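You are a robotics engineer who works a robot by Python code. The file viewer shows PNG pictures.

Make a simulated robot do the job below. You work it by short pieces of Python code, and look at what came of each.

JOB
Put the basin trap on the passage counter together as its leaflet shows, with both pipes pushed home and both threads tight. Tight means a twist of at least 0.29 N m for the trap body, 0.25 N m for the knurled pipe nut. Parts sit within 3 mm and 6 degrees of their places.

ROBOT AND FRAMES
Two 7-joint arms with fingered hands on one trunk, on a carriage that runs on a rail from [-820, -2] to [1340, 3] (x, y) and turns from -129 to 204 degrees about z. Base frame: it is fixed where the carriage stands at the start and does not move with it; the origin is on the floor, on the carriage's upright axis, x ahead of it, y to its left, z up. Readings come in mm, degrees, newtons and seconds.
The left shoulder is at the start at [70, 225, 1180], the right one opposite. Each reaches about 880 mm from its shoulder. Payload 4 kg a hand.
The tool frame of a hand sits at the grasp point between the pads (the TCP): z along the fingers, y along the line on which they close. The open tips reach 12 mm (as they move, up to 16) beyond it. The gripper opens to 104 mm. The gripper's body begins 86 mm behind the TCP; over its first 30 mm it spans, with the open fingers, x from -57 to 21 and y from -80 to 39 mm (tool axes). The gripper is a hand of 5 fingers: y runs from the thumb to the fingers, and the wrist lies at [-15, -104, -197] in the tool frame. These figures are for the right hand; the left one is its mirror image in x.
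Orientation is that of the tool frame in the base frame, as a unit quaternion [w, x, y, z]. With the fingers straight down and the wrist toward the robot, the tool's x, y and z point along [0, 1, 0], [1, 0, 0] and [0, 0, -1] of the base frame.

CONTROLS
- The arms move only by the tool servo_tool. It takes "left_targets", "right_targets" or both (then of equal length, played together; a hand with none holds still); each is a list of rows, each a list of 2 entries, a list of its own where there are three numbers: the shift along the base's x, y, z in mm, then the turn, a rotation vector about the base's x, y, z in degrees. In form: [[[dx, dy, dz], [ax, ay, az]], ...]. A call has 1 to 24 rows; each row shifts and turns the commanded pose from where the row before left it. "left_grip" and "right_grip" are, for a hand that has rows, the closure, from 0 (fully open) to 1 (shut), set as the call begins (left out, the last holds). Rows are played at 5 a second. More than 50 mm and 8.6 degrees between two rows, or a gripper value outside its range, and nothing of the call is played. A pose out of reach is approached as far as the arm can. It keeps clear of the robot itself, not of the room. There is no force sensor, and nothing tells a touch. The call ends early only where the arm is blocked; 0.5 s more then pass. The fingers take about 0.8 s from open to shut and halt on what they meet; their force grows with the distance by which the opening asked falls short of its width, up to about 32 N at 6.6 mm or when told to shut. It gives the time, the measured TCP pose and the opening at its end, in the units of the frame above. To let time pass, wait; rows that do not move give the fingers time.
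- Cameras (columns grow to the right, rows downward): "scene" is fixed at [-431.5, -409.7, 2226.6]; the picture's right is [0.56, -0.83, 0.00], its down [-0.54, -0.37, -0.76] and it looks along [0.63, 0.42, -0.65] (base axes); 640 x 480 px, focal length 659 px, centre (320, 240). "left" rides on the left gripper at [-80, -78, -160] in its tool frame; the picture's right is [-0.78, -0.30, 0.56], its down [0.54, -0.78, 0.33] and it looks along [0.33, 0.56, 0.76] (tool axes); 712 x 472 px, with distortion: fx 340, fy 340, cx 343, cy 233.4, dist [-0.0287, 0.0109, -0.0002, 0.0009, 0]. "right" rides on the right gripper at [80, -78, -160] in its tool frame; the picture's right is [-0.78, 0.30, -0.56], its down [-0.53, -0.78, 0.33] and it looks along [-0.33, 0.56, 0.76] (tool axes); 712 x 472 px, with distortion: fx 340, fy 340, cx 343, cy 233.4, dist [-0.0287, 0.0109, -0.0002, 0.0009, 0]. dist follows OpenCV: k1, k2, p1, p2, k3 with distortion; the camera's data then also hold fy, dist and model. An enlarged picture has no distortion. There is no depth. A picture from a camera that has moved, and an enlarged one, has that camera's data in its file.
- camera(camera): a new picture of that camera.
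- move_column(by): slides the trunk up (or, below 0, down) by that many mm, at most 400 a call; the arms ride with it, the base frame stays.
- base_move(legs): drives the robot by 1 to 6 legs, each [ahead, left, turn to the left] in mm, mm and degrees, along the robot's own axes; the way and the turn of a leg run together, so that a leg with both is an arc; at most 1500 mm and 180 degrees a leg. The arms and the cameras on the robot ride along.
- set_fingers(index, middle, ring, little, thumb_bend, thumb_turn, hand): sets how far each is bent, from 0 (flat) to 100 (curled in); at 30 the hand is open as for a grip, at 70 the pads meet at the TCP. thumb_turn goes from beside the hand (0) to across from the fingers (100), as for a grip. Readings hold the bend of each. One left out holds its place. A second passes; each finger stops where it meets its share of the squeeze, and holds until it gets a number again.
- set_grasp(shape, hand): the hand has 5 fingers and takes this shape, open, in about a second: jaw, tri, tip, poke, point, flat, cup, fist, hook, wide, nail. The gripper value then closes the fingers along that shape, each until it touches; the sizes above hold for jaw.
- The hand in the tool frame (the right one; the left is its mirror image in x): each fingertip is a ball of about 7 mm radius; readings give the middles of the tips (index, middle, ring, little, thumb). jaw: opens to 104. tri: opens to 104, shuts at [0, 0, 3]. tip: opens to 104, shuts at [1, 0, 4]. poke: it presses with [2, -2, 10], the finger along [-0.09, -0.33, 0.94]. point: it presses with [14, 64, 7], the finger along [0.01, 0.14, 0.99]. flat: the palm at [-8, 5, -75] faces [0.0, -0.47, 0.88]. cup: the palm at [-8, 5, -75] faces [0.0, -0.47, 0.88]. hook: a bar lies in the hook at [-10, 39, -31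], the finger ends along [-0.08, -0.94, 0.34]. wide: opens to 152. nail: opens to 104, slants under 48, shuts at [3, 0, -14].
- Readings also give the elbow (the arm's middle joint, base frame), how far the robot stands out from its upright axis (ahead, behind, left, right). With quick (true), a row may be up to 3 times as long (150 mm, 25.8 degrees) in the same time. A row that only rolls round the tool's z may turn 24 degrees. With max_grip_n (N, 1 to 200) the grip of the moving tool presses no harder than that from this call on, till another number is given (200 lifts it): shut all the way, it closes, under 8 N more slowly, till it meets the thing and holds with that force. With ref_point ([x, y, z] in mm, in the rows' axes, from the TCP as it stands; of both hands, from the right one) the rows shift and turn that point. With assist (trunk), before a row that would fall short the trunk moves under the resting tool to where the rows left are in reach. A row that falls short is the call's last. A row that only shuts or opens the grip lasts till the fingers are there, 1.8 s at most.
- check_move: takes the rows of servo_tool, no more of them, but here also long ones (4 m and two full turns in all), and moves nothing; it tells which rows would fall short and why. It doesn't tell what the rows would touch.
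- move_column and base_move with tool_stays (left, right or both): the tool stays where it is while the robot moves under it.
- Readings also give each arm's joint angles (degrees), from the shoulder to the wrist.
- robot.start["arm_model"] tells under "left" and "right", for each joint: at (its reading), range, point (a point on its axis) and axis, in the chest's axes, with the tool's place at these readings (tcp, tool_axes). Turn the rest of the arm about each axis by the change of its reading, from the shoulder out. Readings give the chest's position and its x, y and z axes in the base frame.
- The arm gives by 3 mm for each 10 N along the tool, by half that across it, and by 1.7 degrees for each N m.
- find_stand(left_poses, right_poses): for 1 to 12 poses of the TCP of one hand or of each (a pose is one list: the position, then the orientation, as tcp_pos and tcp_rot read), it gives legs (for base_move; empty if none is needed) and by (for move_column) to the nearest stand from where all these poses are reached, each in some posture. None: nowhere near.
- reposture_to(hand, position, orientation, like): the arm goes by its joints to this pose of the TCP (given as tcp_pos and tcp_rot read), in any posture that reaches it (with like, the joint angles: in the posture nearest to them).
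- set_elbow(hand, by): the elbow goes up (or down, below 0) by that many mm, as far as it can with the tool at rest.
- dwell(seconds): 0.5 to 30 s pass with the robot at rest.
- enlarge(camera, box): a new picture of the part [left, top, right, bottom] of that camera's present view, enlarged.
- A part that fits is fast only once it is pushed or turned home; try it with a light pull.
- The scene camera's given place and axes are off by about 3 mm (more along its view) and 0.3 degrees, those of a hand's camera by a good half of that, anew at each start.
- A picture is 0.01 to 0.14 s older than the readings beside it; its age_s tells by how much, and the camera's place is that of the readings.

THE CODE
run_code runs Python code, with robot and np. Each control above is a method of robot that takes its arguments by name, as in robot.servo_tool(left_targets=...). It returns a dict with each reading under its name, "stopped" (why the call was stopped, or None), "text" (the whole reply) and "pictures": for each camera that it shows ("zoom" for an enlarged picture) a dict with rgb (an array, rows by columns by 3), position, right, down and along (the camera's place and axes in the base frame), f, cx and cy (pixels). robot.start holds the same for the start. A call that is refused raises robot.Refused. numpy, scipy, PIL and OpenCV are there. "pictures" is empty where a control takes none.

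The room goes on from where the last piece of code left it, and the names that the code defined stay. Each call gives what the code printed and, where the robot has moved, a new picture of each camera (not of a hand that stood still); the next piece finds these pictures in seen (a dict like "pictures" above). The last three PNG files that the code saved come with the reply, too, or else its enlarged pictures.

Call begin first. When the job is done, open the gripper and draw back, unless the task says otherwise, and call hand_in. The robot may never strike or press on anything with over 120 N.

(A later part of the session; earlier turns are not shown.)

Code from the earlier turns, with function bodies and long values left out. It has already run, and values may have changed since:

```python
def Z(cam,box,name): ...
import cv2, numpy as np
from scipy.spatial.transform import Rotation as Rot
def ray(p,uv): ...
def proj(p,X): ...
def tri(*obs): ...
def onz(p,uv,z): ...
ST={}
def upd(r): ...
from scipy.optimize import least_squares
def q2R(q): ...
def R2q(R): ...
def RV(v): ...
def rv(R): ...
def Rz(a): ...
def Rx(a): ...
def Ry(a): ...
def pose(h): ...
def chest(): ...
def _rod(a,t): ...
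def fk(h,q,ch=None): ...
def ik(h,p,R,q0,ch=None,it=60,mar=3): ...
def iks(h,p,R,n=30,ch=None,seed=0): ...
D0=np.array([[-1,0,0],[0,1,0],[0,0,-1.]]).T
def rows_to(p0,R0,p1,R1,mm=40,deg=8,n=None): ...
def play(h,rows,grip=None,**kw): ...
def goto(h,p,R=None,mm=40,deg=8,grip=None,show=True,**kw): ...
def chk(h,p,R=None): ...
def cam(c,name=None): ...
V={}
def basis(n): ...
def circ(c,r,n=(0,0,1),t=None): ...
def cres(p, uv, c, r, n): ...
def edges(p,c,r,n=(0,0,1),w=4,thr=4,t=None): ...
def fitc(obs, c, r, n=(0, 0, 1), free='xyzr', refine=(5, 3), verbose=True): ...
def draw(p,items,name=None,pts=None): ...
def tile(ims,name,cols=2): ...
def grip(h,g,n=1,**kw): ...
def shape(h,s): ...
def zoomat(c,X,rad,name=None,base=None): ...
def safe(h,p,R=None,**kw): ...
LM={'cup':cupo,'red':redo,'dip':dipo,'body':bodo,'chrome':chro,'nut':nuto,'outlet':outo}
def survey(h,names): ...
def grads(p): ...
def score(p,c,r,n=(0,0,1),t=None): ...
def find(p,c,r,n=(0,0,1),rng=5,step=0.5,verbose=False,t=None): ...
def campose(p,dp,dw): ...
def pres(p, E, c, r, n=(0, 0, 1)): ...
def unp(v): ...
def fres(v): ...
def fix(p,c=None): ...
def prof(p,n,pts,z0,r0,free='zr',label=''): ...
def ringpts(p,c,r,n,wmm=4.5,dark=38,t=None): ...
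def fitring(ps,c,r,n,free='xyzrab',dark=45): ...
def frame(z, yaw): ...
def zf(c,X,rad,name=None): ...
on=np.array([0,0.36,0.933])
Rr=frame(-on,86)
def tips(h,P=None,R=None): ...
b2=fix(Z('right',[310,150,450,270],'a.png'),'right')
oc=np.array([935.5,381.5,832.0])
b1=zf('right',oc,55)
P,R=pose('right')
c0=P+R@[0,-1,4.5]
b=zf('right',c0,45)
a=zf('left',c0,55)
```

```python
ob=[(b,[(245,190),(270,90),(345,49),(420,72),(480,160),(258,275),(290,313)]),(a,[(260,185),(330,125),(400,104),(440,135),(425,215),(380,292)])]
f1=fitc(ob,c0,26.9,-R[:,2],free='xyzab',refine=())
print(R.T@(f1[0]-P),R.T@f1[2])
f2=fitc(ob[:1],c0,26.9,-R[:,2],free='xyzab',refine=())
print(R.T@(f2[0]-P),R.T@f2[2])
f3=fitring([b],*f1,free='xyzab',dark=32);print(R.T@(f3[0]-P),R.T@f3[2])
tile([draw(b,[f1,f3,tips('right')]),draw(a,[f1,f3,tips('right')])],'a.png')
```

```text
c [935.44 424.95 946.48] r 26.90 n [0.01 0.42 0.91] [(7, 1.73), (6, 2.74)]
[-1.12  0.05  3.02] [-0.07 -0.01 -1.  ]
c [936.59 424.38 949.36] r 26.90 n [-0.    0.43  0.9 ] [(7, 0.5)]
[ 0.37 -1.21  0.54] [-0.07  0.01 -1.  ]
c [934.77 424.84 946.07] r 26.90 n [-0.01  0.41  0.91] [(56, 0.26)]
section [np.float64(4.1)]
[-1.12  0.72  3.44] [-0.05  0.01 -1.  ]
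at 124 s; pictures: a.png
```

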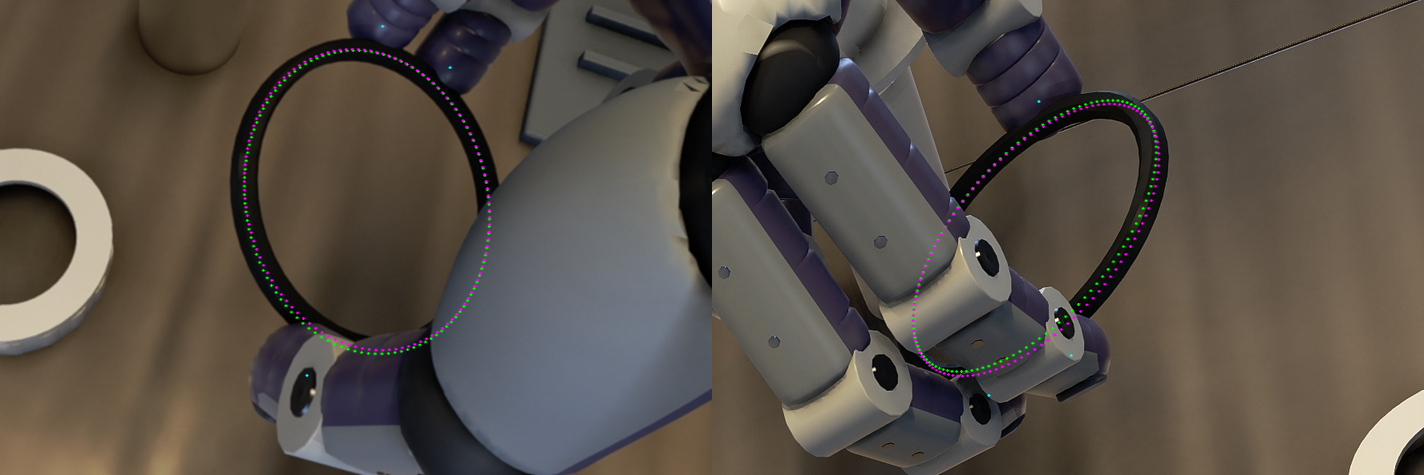

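```python
safe('left',[560,450,1000],Rz(-55)@D0)
def align(nt,yaw,nw=(0,0,1)):
    # hand orientation with the part's up axis nt (tool frame) along nw
    R=Rz(yaw)@D0;a=R@np.array(nt,float);a/=np.linalg.norm(a);nw=np.array(nw,float);w=np.cross(a,nw)
    return Rot.from_rotvec(w/max(np.linalg.norm(w),1e-9)*np.arctan2(np.linalg.norm(w),a@nw)).as_matrix()@R
ct=np.array([-1.1,0.5,3.3]);nt=np.array([-0.055,0.0,-1])
Rp=align(nt,60);cup=LM['cup'][0]
goto('right',[900,400,965],Rp,mm=20,deg=5)
goto('right',np.array([cup[0],cup[1],955])-Rp@ct,Rp,mm=25)
goto('right',np.array([cup[0],cup[1],900])-Rp@ct,Rp,mm=12)
P,R=pose('right')
b=zf('right',cup+[0,0,12],50);a=zf('left',cup+[0,0,12],55)
cb=find(b,cup,32,verbose=True)[0];ca=find(a,cup,32,verbose=True)[0]
f3=fitring([b],P+R@ct,26.9,R@nt,free='xyzab',dark=40);print(R.T@(f3[0]-P),R.T@f3[2])
tile([draw(b,[f3,(cb,32)]),draw(a,[f3,(ca,32)])],'a.png')
```

```text
left at [ 559.3  449.5 1001.7] err [-0.7 -0.5  1.7] [ 0.35 -0.57 -0.28] w 103.7 q [11.6, 52.2, -33.4, 107.8, 65.9, -52.0, -27.6]
right at [900.  401.9 965.3] err [0.  1.9 0.3] [ 0.04 -0.01  0.  ] w 51.7 q [9.1, 41.4, -43.6, 114.0, 41.2, -53.0, -14.8]
right at [750.3 358.6 957.7] err [-0.08 -0.57 -0.53] [ 0.04 -0.01  0.16] w 51.7 q [8.2, 19.4, -53.3, 111.3, 17.4, -62.9, -3.7]
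right at [750.8 360.3 902. ] err [ 0.42  1.13 -1.23] [ 0.04 -0.01  0.16] w 51.6 q [6.9, 18.8, -54.3, 102.1, 16.7, -53.5, -5.8]
found [750.02 361.62 873.9 ] 96 0.25
found [752.22 360.59 873.9 ] 87 0.32
c [751.69 358.96 900.49] r 26.90 n [ 0.09 -0.03  0.99] [(32, 1.0)]
section [np.float64(4.19)]
[ 0.8  -1.43  1.46] [-0.08 -0.1  -0.99]
at 131 s; pictures: scene, right, left, a.png
```

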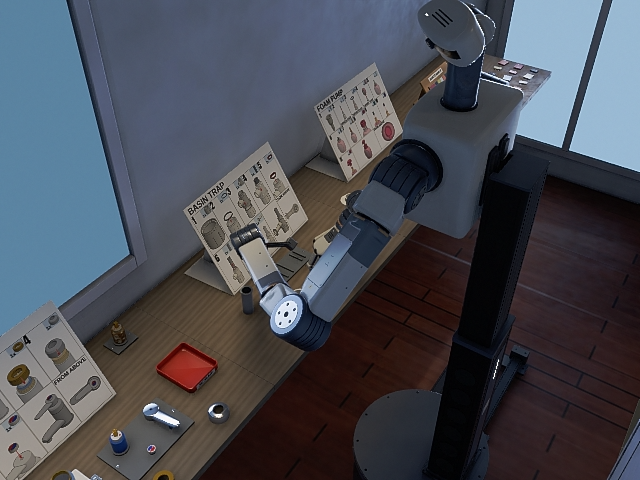

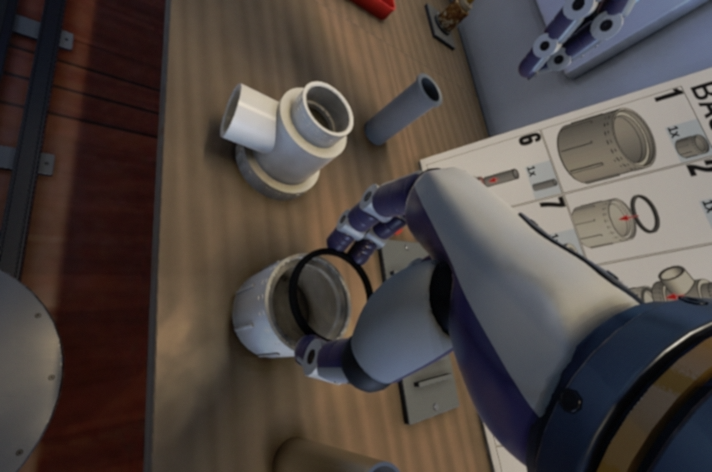

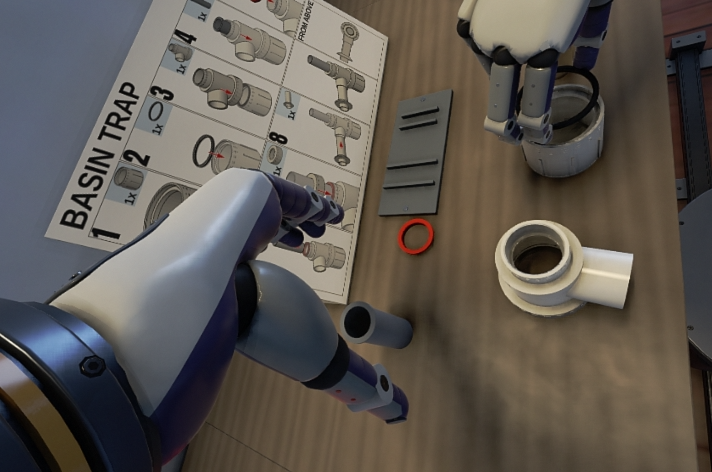

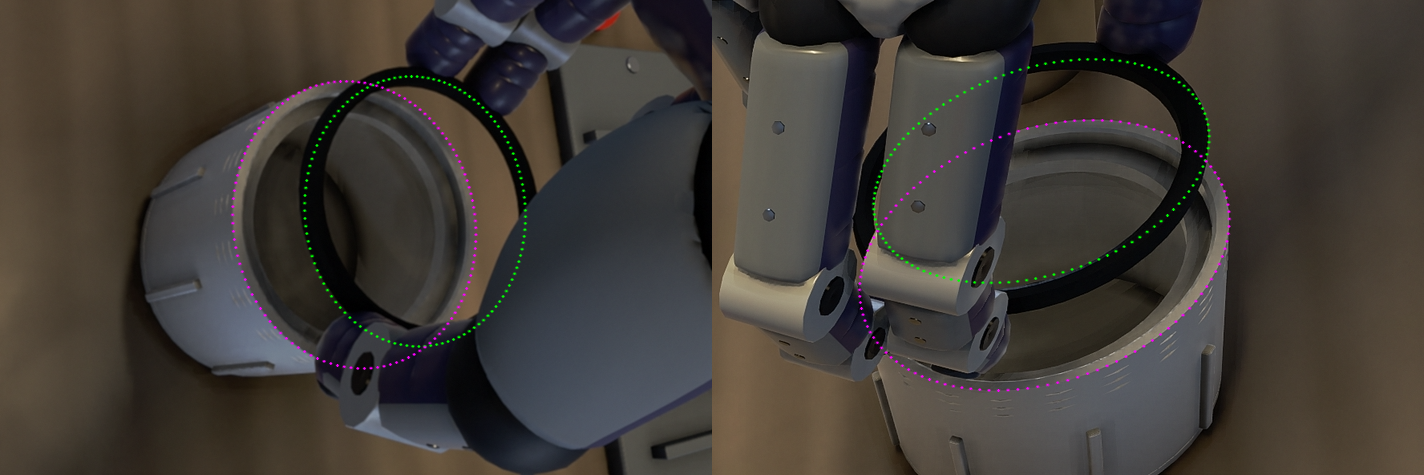

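```python
def anchor(p,c,r,n=(0,0,1),**kw):
    cc,E,q=find(p,c,r,n,**kw);o=dict(p);o['position']=p['position']+(np.array(c)-cc);print('anchor shift',np.array(c)-cc,len(E),round(q,2));return o
def gam(im,g=0.6): return (255*(im/255.)**g).astype(np.uint8)
b=anchor(b,cup,32);a=anchor(a,cup,32)
f0=(P+R@ct,26.9,R@nt)
for dark in (22,28):
    f3=fitring([b,a],*f0,free='xyzab',dark=dark);print(f3[0]-cup)
tile([gam(draw(b,[f3,f0])),gam(draw(a,[f3,f0]))],'a.png',1)
```

```text
anchor shift [ 0.56 -1.09  0.  ] 94 0.25
anchor shift [-1.63 -0.07  0.  ] 85 0.32
c [750.59 360.99 897.99] r 26.90 n [-0.05 -0.04  1.  ] [(42, 0.29), (38, 0.53)]
section [np.float64(3.74), np.float64(4.83)]
[ 0.01  0.47 24.09]
c [750.51 361.   898.04] r 26.90 n [-0.05 -0.03  1.  ] [(36, 0.22), (31, 0.48)]
section [np.float64(3.79), np.float64(4.83)]
[-0.07  0.47 24.14]
at 131 s; pictures: a.png
```

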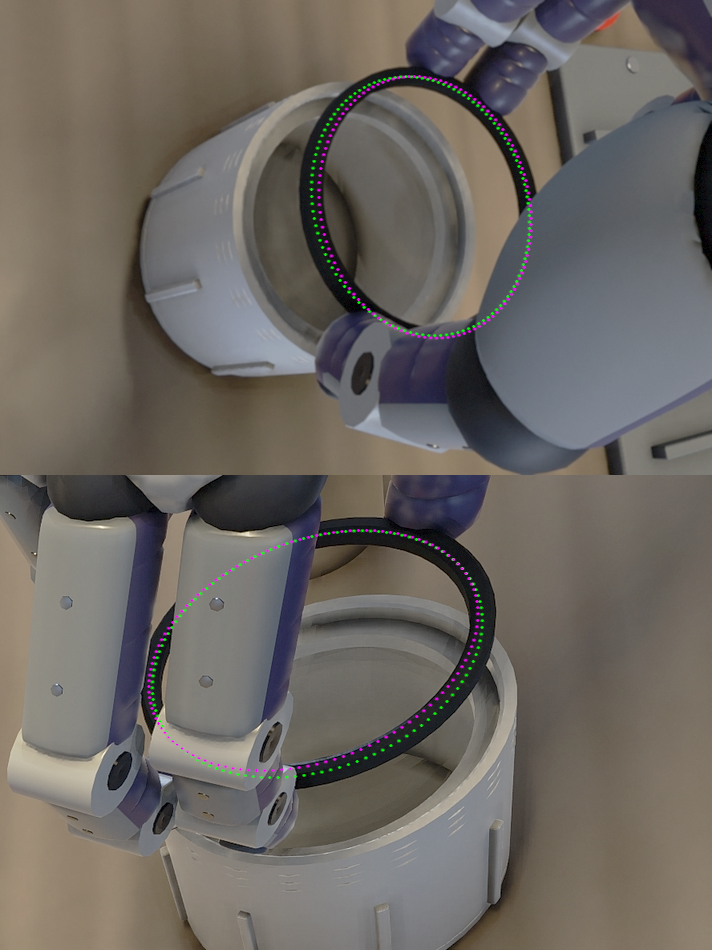

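```python
def rel(h,d=(0,0,0),w=(0,0,0),n=1,grip=None,show=True,**kw):
    p0,R0=pose(h)
    r=play(h,[[(np.array(d,float)/n).tolist(),(np.array(w,float)/n).tolist()]]*n,grip,**kw)
    P,R=pose(h)
    if show: print(h,'moved',P-p0,rv(R@R0.T),'at',P,'w',ST[h+'_grip_width'])
    return r
ct=R.T@(f3[0]-P);nt=R.T@f3[2]
rel('right',[0,-0.4,-15.5],n=4)
def ringcheck():
    global a,b,f3
    P,R=pose('right')
    b=anchor(zf('right',cup+[0,0,5],50),cup,32);a=anchor(zf('left',cup+[0,0,5],50),cup,32)
    f3=fitring([b,a],P+R@ct,26.9,R@nt,free='xyzab',dark=24);print(f3[0]-cup)
    tile([gam(draw(b,[f3])),gam(draw(a,[f3]))],'a.png')
ringcheck()
```

```text
right moved [ -0.2  -1.9 -14.4] [0. 0. 0.] at [750.6 358.4 887.6] w 51.6
anchor shift [-0.88  0.31  0.  ] 63 0.52
anchor shift [-1.78  0.    0.  ] 61 0.44
c [750.7  360.82 883.  ] r 26.90 n [-0.05 -0.03  1.  ] [(44, 0.35), (29, 0.49)]
section [np.float64(3.93), np.float64(4.94)]
[0.11 0.3  9.11]
at 133 s; pictures: scene, right, a.png
```

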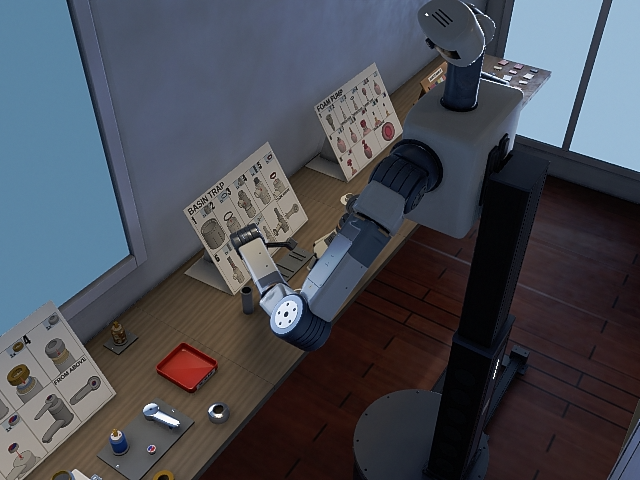

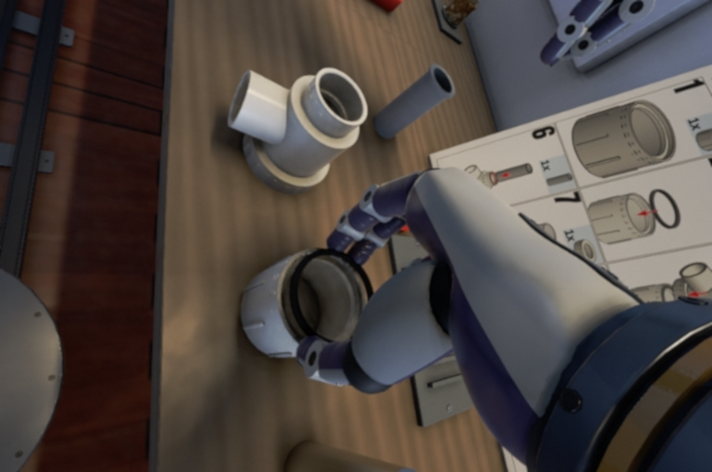

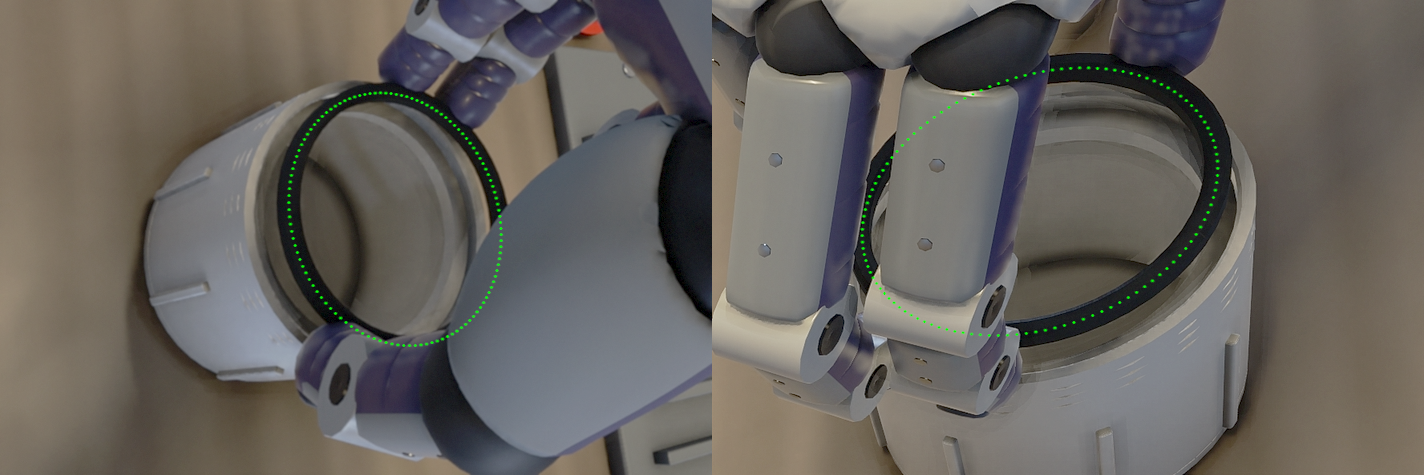

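```python
rel('right',[-0.1,-0.3,-2],n=1)
grip('right',0.42);print(ST['right_grip_width'],ST['right_fingertips'])
b0=zf('right',cup,48)
grip('right',0.3)
rel('right',[0,0,50],n=5)
b=zf('right',cup,45);a=zf('left',cup,45)
tile([gam(b0['rgb']),gam(b['rgb']),gam(a['rgb'])],'a.png')
```

```text
right moved [-0.1  0.5 -2.9] [0. 0. 0.] at [750.5 358.9 884.7] w 51.6
60.4 [[7.6, 37.5, 4.2], [-8.7, 37.4, 3.6], [-24.6, -5.9, -58.2], [-36.8, -6.6, -63.0], [0.3, -38.0, 3.2]]
right moved [-0.7 -0.7 50.6] [0. 0. 0.] at [749.7 358.2 935.5] w 72.5
at 136 s; pictures: scene, right, a.png
```

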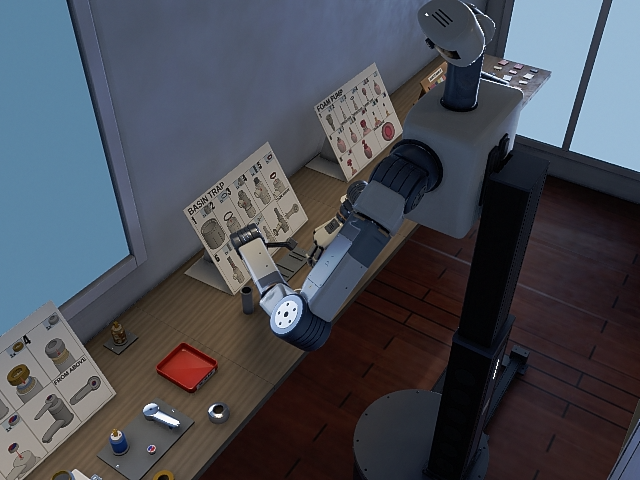

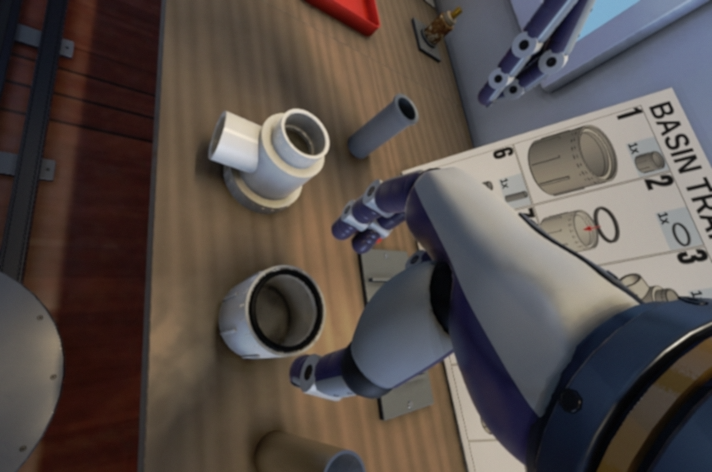

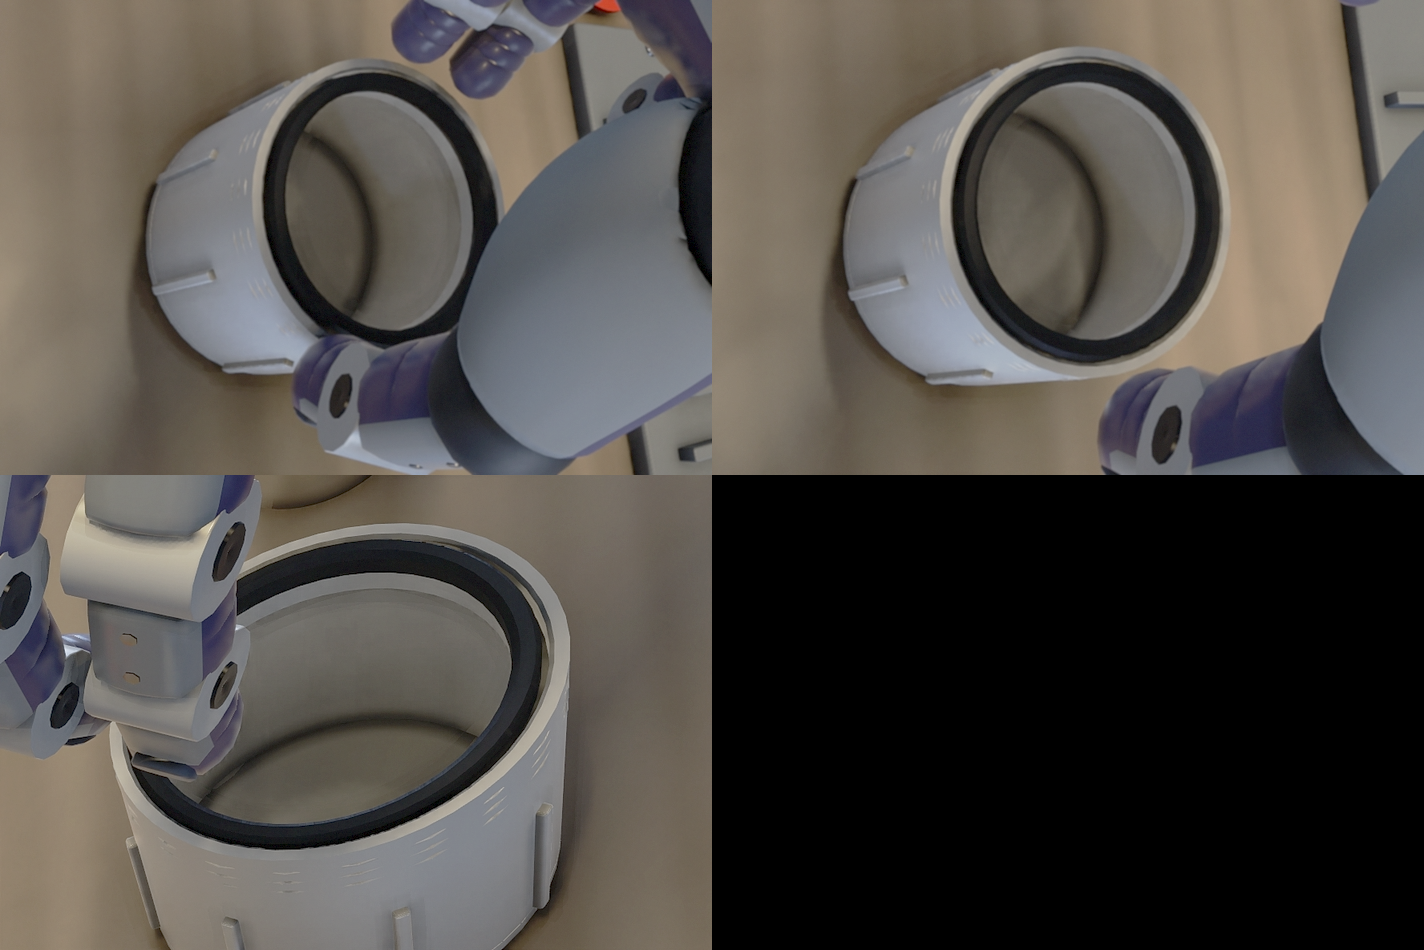

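```python
b=anchor(b,cup,32);a=anchor(a,cup,32)
f3=fitring([b,a],cup+[0,0,-1],26.9,(0,0,1),free='xyzab',dark=24);print(f3[0]-cup)
grip('right',0.6);print(ST['right_fingertips'])
Rd=Rz(60)@D0
goto('right',cup+[0,0,25],Rd,mm=12)
print(tips('right')-cup)
zs=[]
for k in range(8):
    rel('right',[0,0,-6 if k==0 else -1.5],n=1);print(ST['right_fingertips'])
    if k==4: b0=zf('left',cup,48)
b=zf('left',cup,48)
rel('right',[0,0,50],n=5)
b2=anchor(zf('right',cup,45),cup,32);a=anchor(zf('left',cup,45),cup,32)
f3=fitring([b2,a],cup+[0,0,-1],26.9,(0,0,1),free='xyzab',dark=24);print(f3[0]-cup)
tile([gam(b0['rgb']),gam(b['rgb']),gam(b2['rgb']),gam(a['rgb'])],'a.png')
```

```text
anchor shift [2.11 0.07 0.  ] 117 0.24
anchor shift [-1.75 -0.07  0.  ] 94 0.5
c [750.62 360.72 872.53] r 26.90 n [ 0. -0.  1.] [(87, 0.7), (59, 0.23)]
section [np.float64(4.36), np.float64(4.9)]
[ 0.03  0.2  -1.36]
[[7.8, 27.9, 4.8], [-8.5, 26.9, 4.1], [-24.9, -6.7, -55.3], [-35.9, -7.2, -62.1], [-0.2, -28.2, 2.8]]
right at [752.5 360.7 899.1] err [1.92 0.18 0.2 ] [ 0.02 -0.26 -0.41] w 41.1 q [7.7, 19.1, -53.7, 100.7, 21.3, -53.2, -6.5]
[[-26.89   7.36  20.48]
 [-16.96  21.12  21.02]
 [ 20.05  18.24  80.59]
 [ 26.02  27.48  87.42]
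 [ 27.32 -14.84  23.01]]
right moved [-0.8  0.1 -5.5] [-0.04 -0.16 -0.  ] at [751.7 360.8 893.6] w 41.1
[[8.4, 28.5, 4.6], [-8.5, 26.9, 4.1], [-24.9, -6.7, -55.3], [-35.9, -7.2, -62.1], [0.1, -29.5, 2.3]]
right moved [ 1.3 -0.7 -2.9] [0.04 0.16 0.  ] at [753.  360.1 890.7] w 41.1
[[8.4, 28.5, 4.6], [-8.5, 26.9, 4.1], [-24.9, -6.7, -55.3], [-35.9, -7.2, -62.1], [0.1, -29.5, 2.3]]
right moved [-1.4  0.4 -1.2] [0. 0. 0.] at [751.6 360.5 889.5] w 41.1
[[8.4, 28.5, 4.6], [-8.5, 26.9, 4.1], [-24.9, -6.7, -55.3], [-35.9, -7.2, -62.1], [0.1, -29.5, 2.3]]
right moved [ 0.7  0.3 -0.8] [0. 0. 0.] at [752.3 360.8 888.7] w 41.1
[[8.4, 28.5, 4.6], [-8.5, 26.9, 4.1], [-24.9, -6.7, -55.3], [-35.9, -7.2, -62.1], [0.1, -29.5, 2.3]]
right moved [-0.5 -0.8 -1.5] [0.1  0.06 0.  ] at [751.8 360.  887.2] w 41.1
[[8.4, 28.5, 4.6], [-8.5, 26.9, 4.1], [-24.9, -6.7, -55.3], [-35.9, -7.2, -62.1], [0.1, -29.5, 2.3]]
right moved [-0.4 -0.2 -0.5] [-0.07  0.36  0.  ] at [751.4 359.8 886.7] w 41.6
[[9.4, 28.5, 3.9], [-8.9, 27.7, 3.4], [-24.9, -6.7, -55.3], [-35.9, -7.2, -62.1], [0.1, -29.5, 2.3]]
right moved [-0.1  0.7  0.2] [ 0.16 -0.04 -0.  ] at [751.3 360.5 886.9] w 41.1
[[9.5, 28.4, 4.3], [-8.9, 27.7, 3.4], [-24.9, -6.7, -55.3], [-35.9, -7.2, -62.1], [0.1, -29.5, 2.3]]
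right moved [-0.9  0.4  0.8] [ 0.36  0.07 -0.  ] at [750.4 360.9 887.7] w 40.9
[[9.5, 28.4, 4.3], [-8.3, 26.8, 3.6], [-24.9, -6.7, -55.3], [-35.9, -7.2, -62.1], [0.1, -29.5, 2.3]]
right moved [ 1.6  0.8 44.9] [-0.54 -0.44 -0.1 ] at [752.  361.7 932.6] w 41.3
anchor shift [ 1.06 -0.84  0.  ] 102 0.25
anchor shift [-0.01 -2.03  0.  ] 101 0.24
c [750.59 360.82 872.6 ] r 26.90 n [ 0.01 -0.01  1.  ] [(74, 0.39), (68, 0.28)]
section [np.float64(4.6), np.float64(4.64)]
[ 0.    0.29 -1.3 ]
at 145 s; pictures: scene, right, a.png
```

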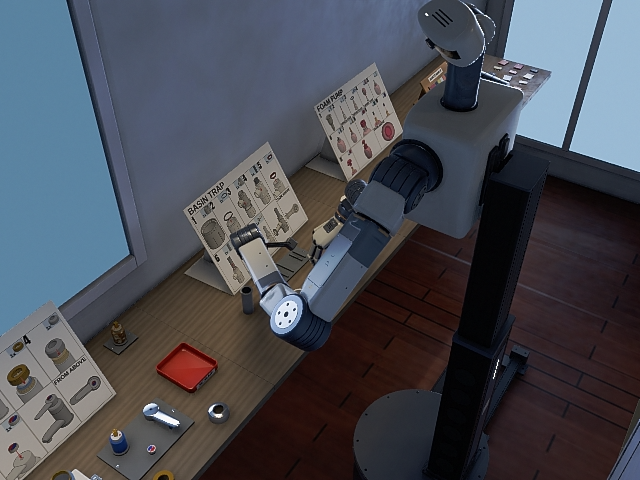

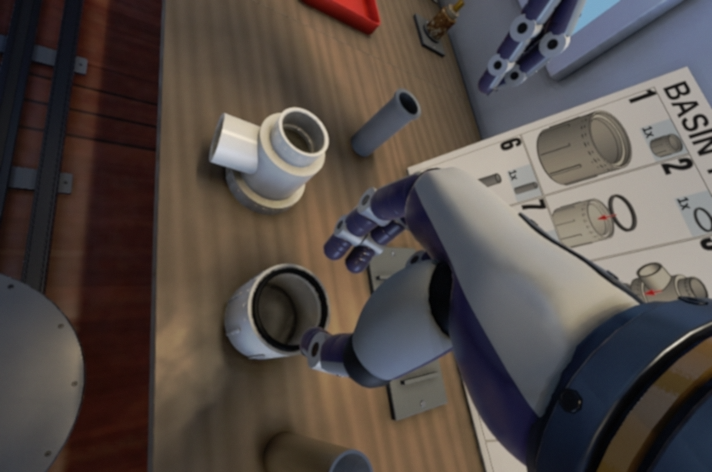

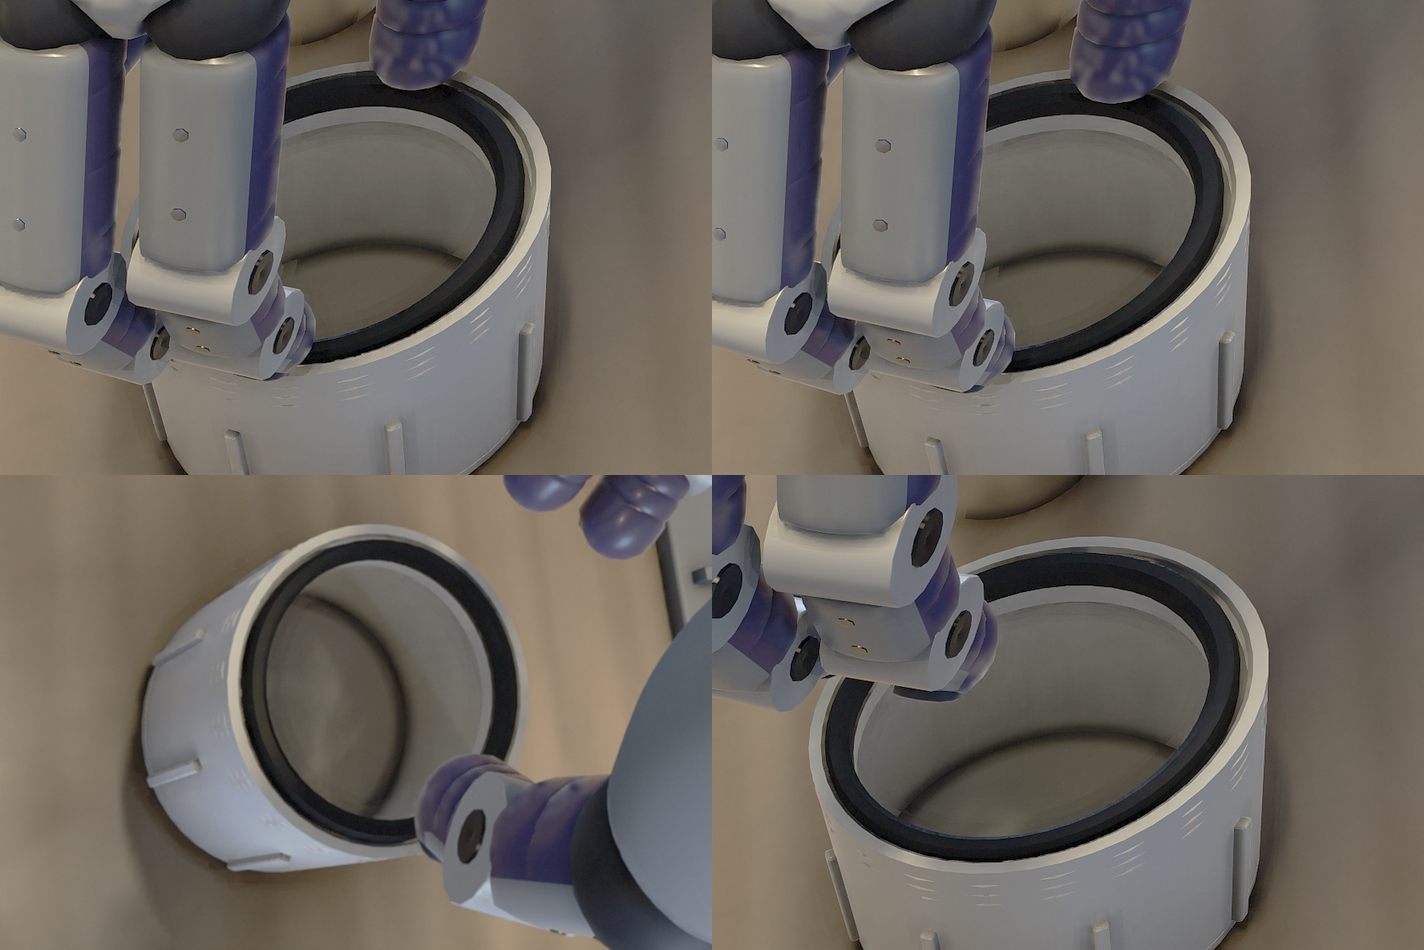

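```python
CMD={h:list(pose(h)) for h in('left','right')}; NB={'left':1,'right':1}
def resync(h): CMD[h]=list(pose(h));NB[h]=1
def defl(h):
    P,R=pose(h);return P-CMD[h][0],rv(R@CMD[h][1].T)
def send(rl=None,rr=None,gl=None,gr=None,free=True,**kw):
    n=len(rl if rl is not None else rr);r=None
    for i in range(0,n,24):
        a={}
        if rl is not None: a['left_targets']=rl[i:i+24]
        if rr is not None: a['right_targets']=rr[i:i+24]
        if gl is not None: a['left_grip']=float(gl)
        if gr is not None: a['right_grip']=float(gr)
        r=upd(robot.servo_tool(**a,**kw))
        for h,rows in(('left',rl),('right',rr)):
            if rows is None: continue
            for d,w in rows[i:i+24]: CMD[h][0]=CMD[h][0]+np.array(d);CMD[h][1]=RV(w)@CMD[h][1]
        if r.get('stopped'):
            print(r['text'][:400])
            for h,rows in(('left',rl),('right',rr)):
                if rows is not None: resync(h)
            return r
    for h,rows in(('left',rl),('right',rr)):
        if rows is None or not free or not np.any(np.array(rows)): continue
        d,w=defl(h)
        if np.linalg.norm(d)>5 or np.linalg.norm(w)>2: print('!! big deviation',h,d,w)
        else:
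            NB[h]=min(NB[h]+1,8);CMD[h][0]=CMD[h][0]+d/NB[h];CMD[h][1]=RV(w/NB[h])@CMD[h][1]
    return r
def play(h,rows,grip=None,**kw):
    return send(rl=rows,gl=grip,**kw) if h=='left' else send(rr=rows,gr=grip,**kw)
def rep(h):
    d,w=defl(h);print(h,'cmd',CMD[h][0],'dev',d,w,'w',ST[h+'_grip_width'],'q',np.round(ST[h+'_joint angles']).astype(int))
def goto(h,p,R=None,mm=40,deg=8,grip=None,show=True,**kw):
    p0,R0=CMD[h]; R=R0 if R is None else R
    r=play(h,rows_to(p0,R0,p,R,mm,deg),grip,**kw)
    if show: rep(h)
    return r
def rel(h,d=(0,0,0),w=(0,0,0),n=1,grip=None,show=True,**kw):
    r=play(h,[[(np.array(d,float)/n).tolist(),(np.array(w,float)/n).tolist()]]*n,grip,**kw)
    if show: rep(h)
    return r
def safe(h,p,R=None,**kw):
    p0,R0=CMD[h]; R=R0 if R is None else R
    t=robot.check_move(**{h+'_targets':rows_to(p0,R0,p,R,n=12)})['text']
    if 'fall short' in t: raise RuntimeError('NOT MOVED '+t.split('\n')[0])
    return goto(h,p,R,**kw)
safe('left',[400,420,1020],Rz(-60)@D0)
grip('right',0.2)
safe('right',[750,360,980],Rz(80)@D0)
safe('right',[640,390,975],Rz(80)@D0)
body=LM['body'][0]
b=zf('right',body+[0,-15,-35],65);a=zf('left',body+[0,-15,-35],65)
tile([b,a],'a.png')
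for yaw in range(160,-100,-20):
    s=iks('right',[751,361,925],Rz(yaw)@D0,12);print(yaw,[(round(x[0]),np.round(x[1]).astype(int).tolist()) for x in s[:1]])
```

```text
left cmd [ 398.9   420.45 1019.65] dev [-1.1   0.45 -0.35] [-0.09  0.19  0.26] w 103.7 q [ -1  71 -21  99 100 -49 -61]
right cmd [749.65 359.2  980.3 ] dev [-0.35 -0.8   0.3 ] [-0.02  0.21  0.01] w 83.8 q [ 20  24 -57 109  43 -64 -22]
right cmd [639.4  389.9  973.97] dev [-1.2  -0.2  -2.07] [-0.23 -0.2   0.29] w 83.9 q [ 26   5 -61  91  38 -64 -20]
160 [(33, [57, 10, -100, 73, -79, 71, 78])]
140 [(39, [50, 16, -90, 80, -88, 65, 95])]
120 [(45, [44, 22, -84, 87, -98, 57, 115])]
100 [(41, [24, 21, -62, 95, -121, 62, 131])]
80 [(41, [12, 18, -50, 101, 40, -62, -33])]
60 [(36, [1, 13, -43, 105, 20, -61, -17])]
40 [(4, [-21, -19, -17, 107, -3, -60, -35])]
20 [(3, [-17, -6, -33, 107, 159, 59, -169])]
0 [(6, [69, 1, -133, 104, -158, 81, -46])]
-20 [(13, [7, 5, -64, 99, 151, 93, -98])]
-40 [(16, [2, -5, -56, 92, 141, 99, -89])]
-60 [(7, [-2, -16, -46, 85, 131, 104, -80])]
-80 [(6, [53, -6, -108, 77, -128, 109, -5])]
at 150 s; pictures: scene, right, left, a.png
```

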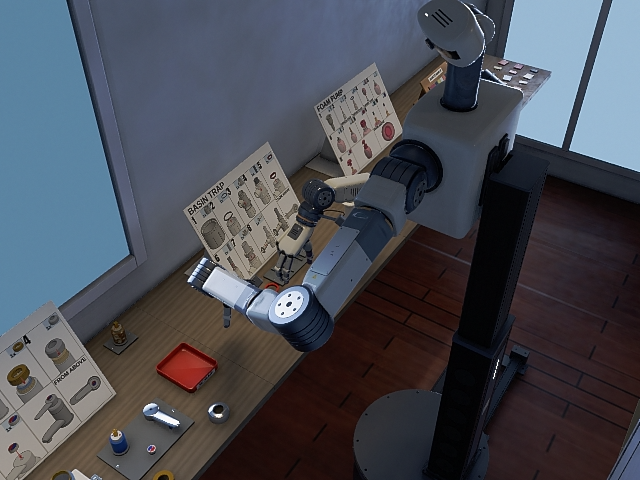

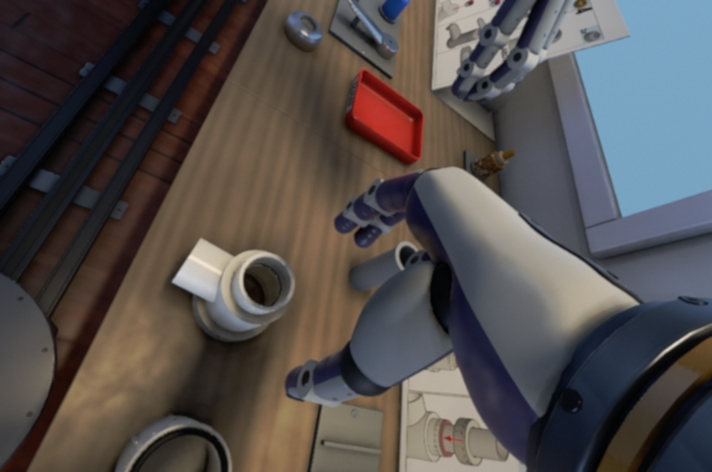

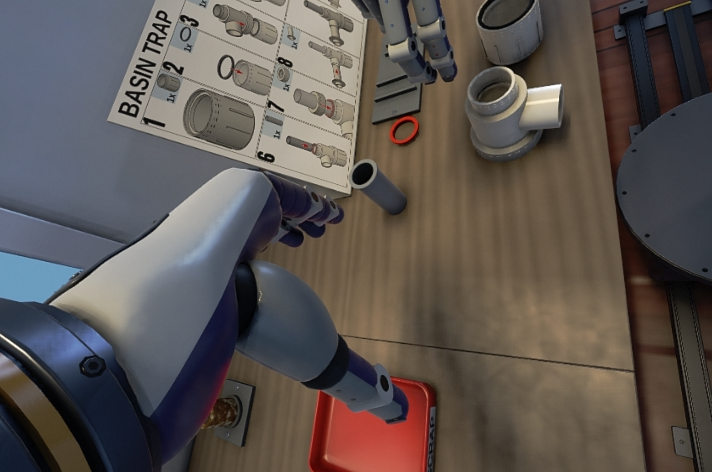

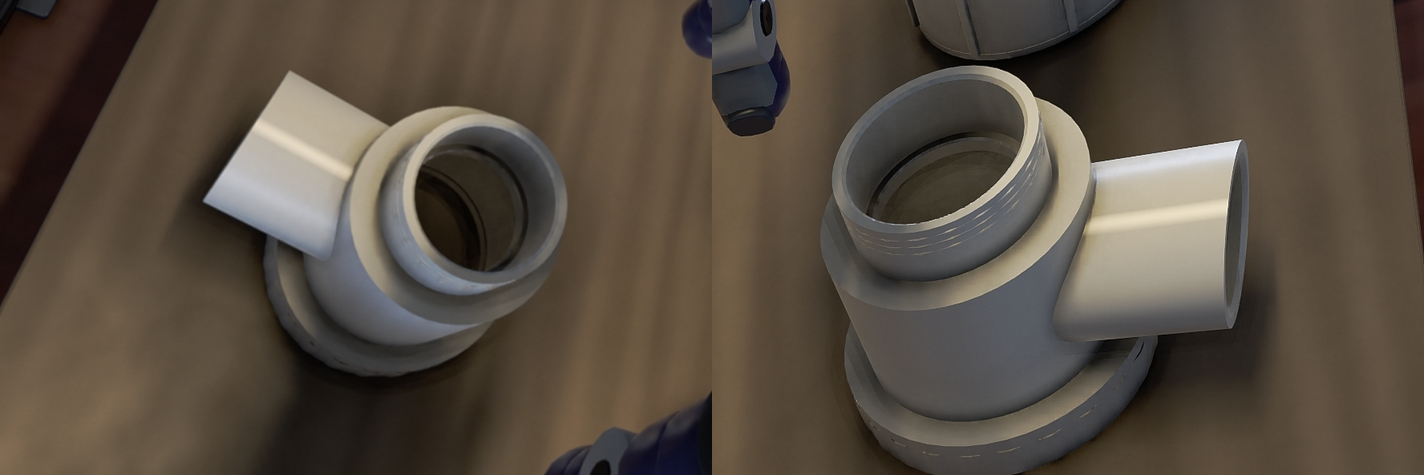

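```python
b=anchor(b,body,21.45);a=anchor(a,body,21.45)
v1=anchor(fix(V['body1'],'left'),body,21.45)
def sock(v,c=body):
    d=np.array([np.cos(np.radians(v[0])),np.sin(np.radians(v[0])),0]);return np.array([c[0],c[1],v[2]])+d*v[1],v[3],d
def silres(p,uv,c,r,d):
    out=[]
    for u in uv:
        o,e=ray(p,u);n=np.cross(e,d);n/=np.linalg.norm(n);out.append((abs((o-c)@n)-r)*5)
    return np.array(out)
def f(v):
    c,r,d=sock(v)
    return np.r_[cres(b,[(289,71),(204,201),(246,134)],c,r,d),cres(a,[(529,140),(536,200),(517,329),(513,240),(519,170),(528,290)],c,r,d),cres(v1,[(334,434),(507,403),(420,424)],c,r,d),
      silres(b,[(290,71),(386,125),(204,201),(320,260)],c,r,d),silres(a,[(390,162),(525,140),(365,341),(515,329)],c,r,d),silres(v1,[(292,302),(333,432),(446,250),(507,401)],c,r,d)]
s=least_squares(f,[-95,60,862,19],loss='soft_l1');SK=s.x;print(SK,np.abs(s.fun).max())
col=fitc([(a,[(134,360),(160,405),(280,446),(400,408),(437,350)]),(b,[(276,250),(300,310),(380,362),(460,350)]),(v1,[(500,205),(470,290),(440,80),(380,55)])],[body[0],body[1],838],36,free='zr',refine=())
colf=fitc([(a,[(140,410),(180,458),(390,452),(440,380)]),(b,[(263,270),(290,345),(380,377)])],[body[0],body[1],820],36.5,free='z',refine=())
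sh=fitc([(a,[(109,240),(200,309),(380,170),(320,255)]),(b,[(350,200),(450,107),(460,325),(380,280)])],[body[0],body[1],886],29,free='zr',refine=())
tile([draw(b,[sock(SK),col,colf,sh]),draw(a,[sock(SK),col,colf,sh])],'a.png')
```

```text
anchor shift [ 0.62 -0.46  0.  ] 117 0.48
anchor shift [ 0.56 -0.35  0.  ] 118 0.21
anchor shift [ 0.34 -0.14  0.  ] 114 0.23
[-99.01  54.93 859.22  19.69] 3.0213851621962067
c [620.9  370.39 834.29] r 35.59 n [0. 0. 1.] [(5, 9.59), (4, 4.63), (4, 2.42)]
c [620.9  370.39 815.56] r 36.50 n [0. 0. 1.] [(4, 5.19), (3, 2.66)]
c [620.9  370.39 885.64] r 28.71 n [0. 0. 1.] [(4, 1.97), (4, 0.96)]
at 150 s; pictures: a.png
```

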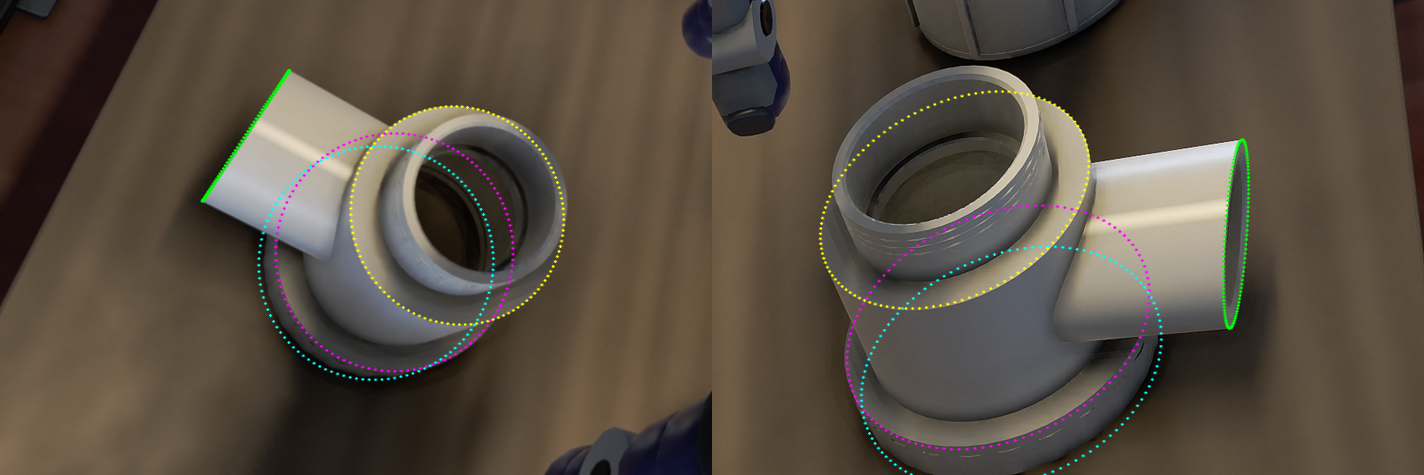

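```python
Rb=Rz(81)@D0
safe('right',[body[0],body[1],930],Rb,mm=15)
goto('right',[body[0],body[1],879],Rb,mm=10)
b0=zf('right',body+[0,0,-25],60)
grip('right',1,max_grip_n=15);rep('right');print(ST['right_fingertips'])
b1=zf('right',body+[0,0,-25],60);a1=zf('left',body+[0,0,-25],65)
rel('right',[0,0,20],n=4)
rel('right',[0,0,60],n=4)
print(ST['right_fingertips'])
a2=zf('left',body+[0,0,55],65)
tile([b0,b1,a1]+([a2] if a2 else []),'a.png')
```

```text
right cmd [621.02 370.62 930.17] dev [0.38 0.68 0.53] [ 0.12 -0.01 -0.13] w 83.9 q [ 23   3 -64  85  35 -58 -21]
!! big deviation right [-6.7   1.11 28.8 ] [ 2.17  4.87 -0.01]
right cmd [620.9  370.39 879.  ] dev [-6.7   1.11 28.8 ] [ 2.17  4.87 -0.01] w 80.1 q [ 22   3 -64  80  37 -48 -27]
right cmd [620.9  370.39 879.  ] dev [-13.7    2.31  26.8 ] [2.05 4.31 0.15] w 13.7 q [ 22   2 -64  79  37 -48 -26]
[[6.8, -0.4, 3.1], [-8.0, 36.9, -2.5], [-25.2, -4.8, -66.0], [-36.9, -6.5, -69.6], [-2.6, 5.8, -1.7]]
!! big deviation right [-6.3   2.01 12.5 ] [0.81 2.05 0.24]
right cmd [620.9  370.39 899.  ] dev [-6.3   2.01 12.5 ] [0.81 2.05 0.24] w 12.6 q [ 22   2 -64  81  36 -52 -25]
right cmd [620.94 370.25 959.42] dev [ 0.16 -0.55  1.68] [-0.07 -0.06  0.06] w 2.7 q [ 24   3 -63  90  35 -62 -19]
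[[7.5, 1.9, 3.4], [-9.4, 20.3, 4.1], [-24.7, -7.1, -56.0], [-35.4, -8.7, -62.0], [-2.5, 0.1, 1.7]]
at 161 s; pictures: scene, right, a.png
```

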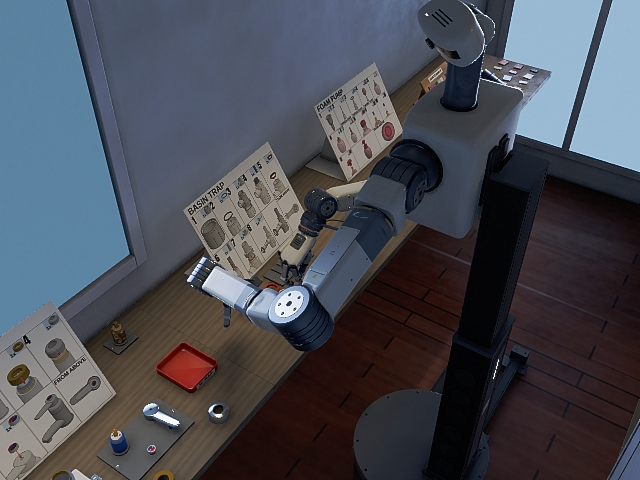

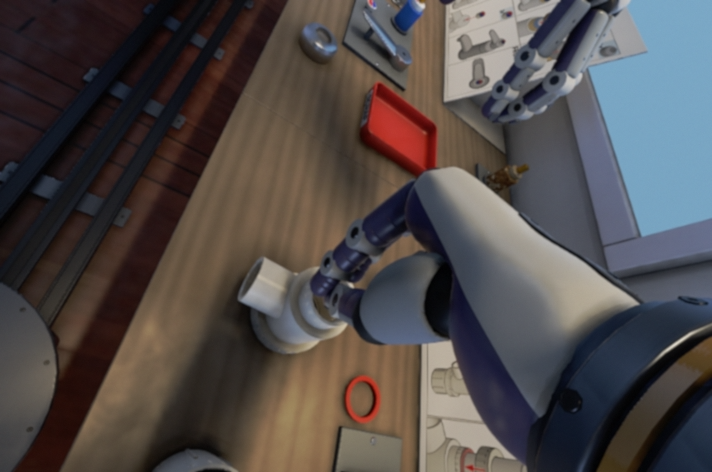

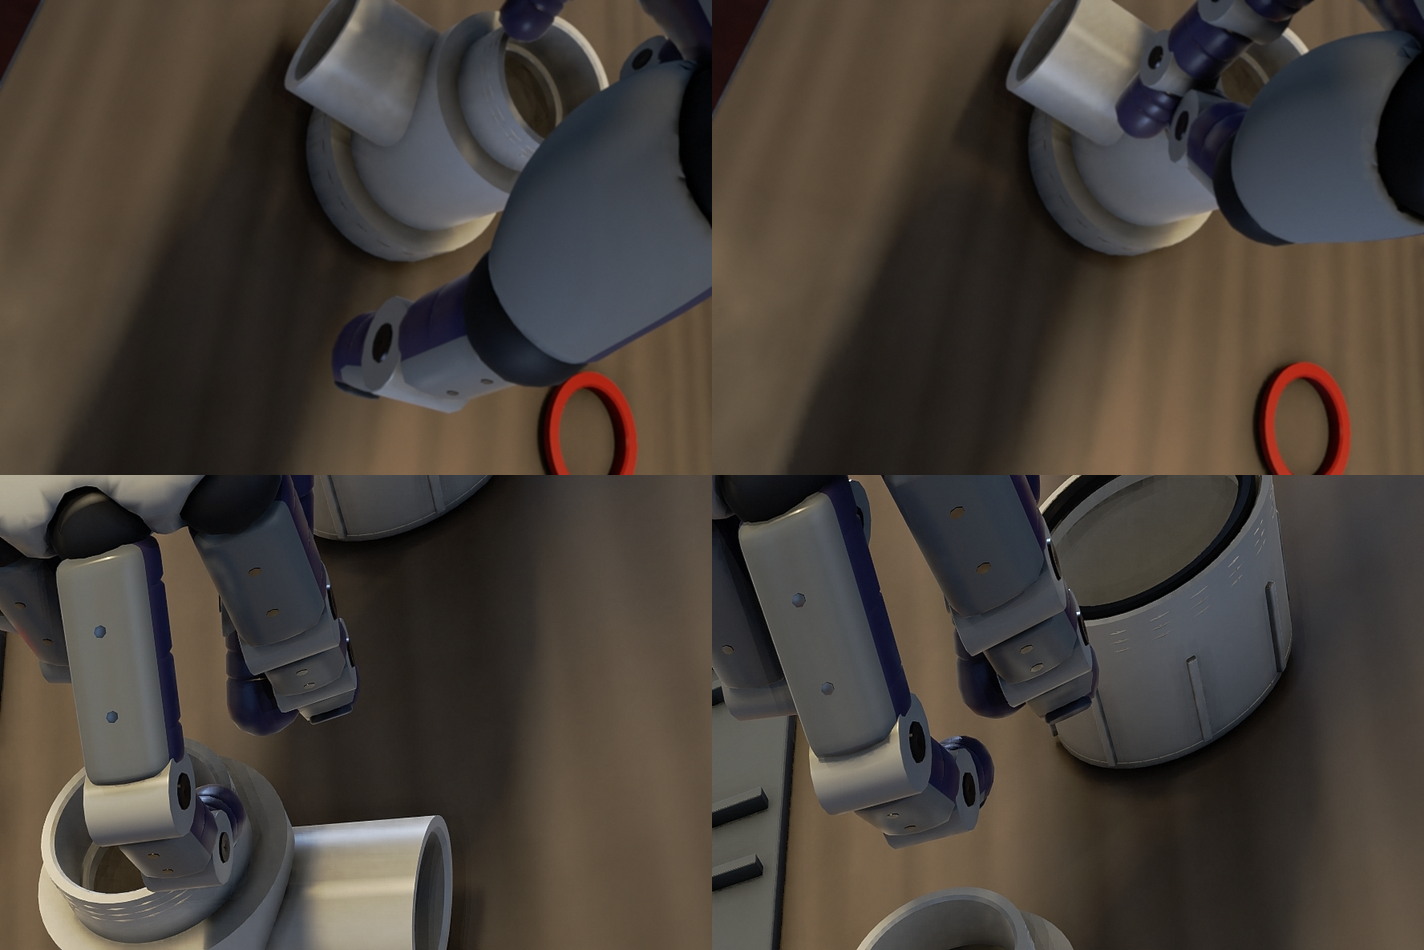

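```python
print(body,LM['body'],LM['cup'])
grip('right',0.1)
rel('right',[20,0,20],n=2)
pr=fix(cam('right'),'right');pl=fix(cam('left'),'left')
its=[LM['body'],LM['cup'],LM['red'],LM['dip'],(np.array([body[0],body[1],820]),35.7)]
tile([draw(pr,its),draw(pl,its),draw(b0,its),draw(a1,its)],'a.png')
print(b0['position'],b0['tcp'][0],a1['position'])
```

```text
[620.9  370.39 903.07] (array([620.9 , 370.39, 903.07]), 21.484177910065135, (0, 0, 1)) (array([750.58, 360.52, 873.9 ]), 31.969214894946738, (0, 0, 1))
right cmd [640.9  370.29 979.58] dev [-0.2   0.21  0.82] [-0.06 -0.05  0.05] w 94.4 q [ 25   6 -62  95  36 -66 -18]
[ 692.43  273.2  1057.63] [614.2 371.5 907.8] [ 370.49  309.5  1181.96]
at 163 s; pictures: scene, right, a.png
```

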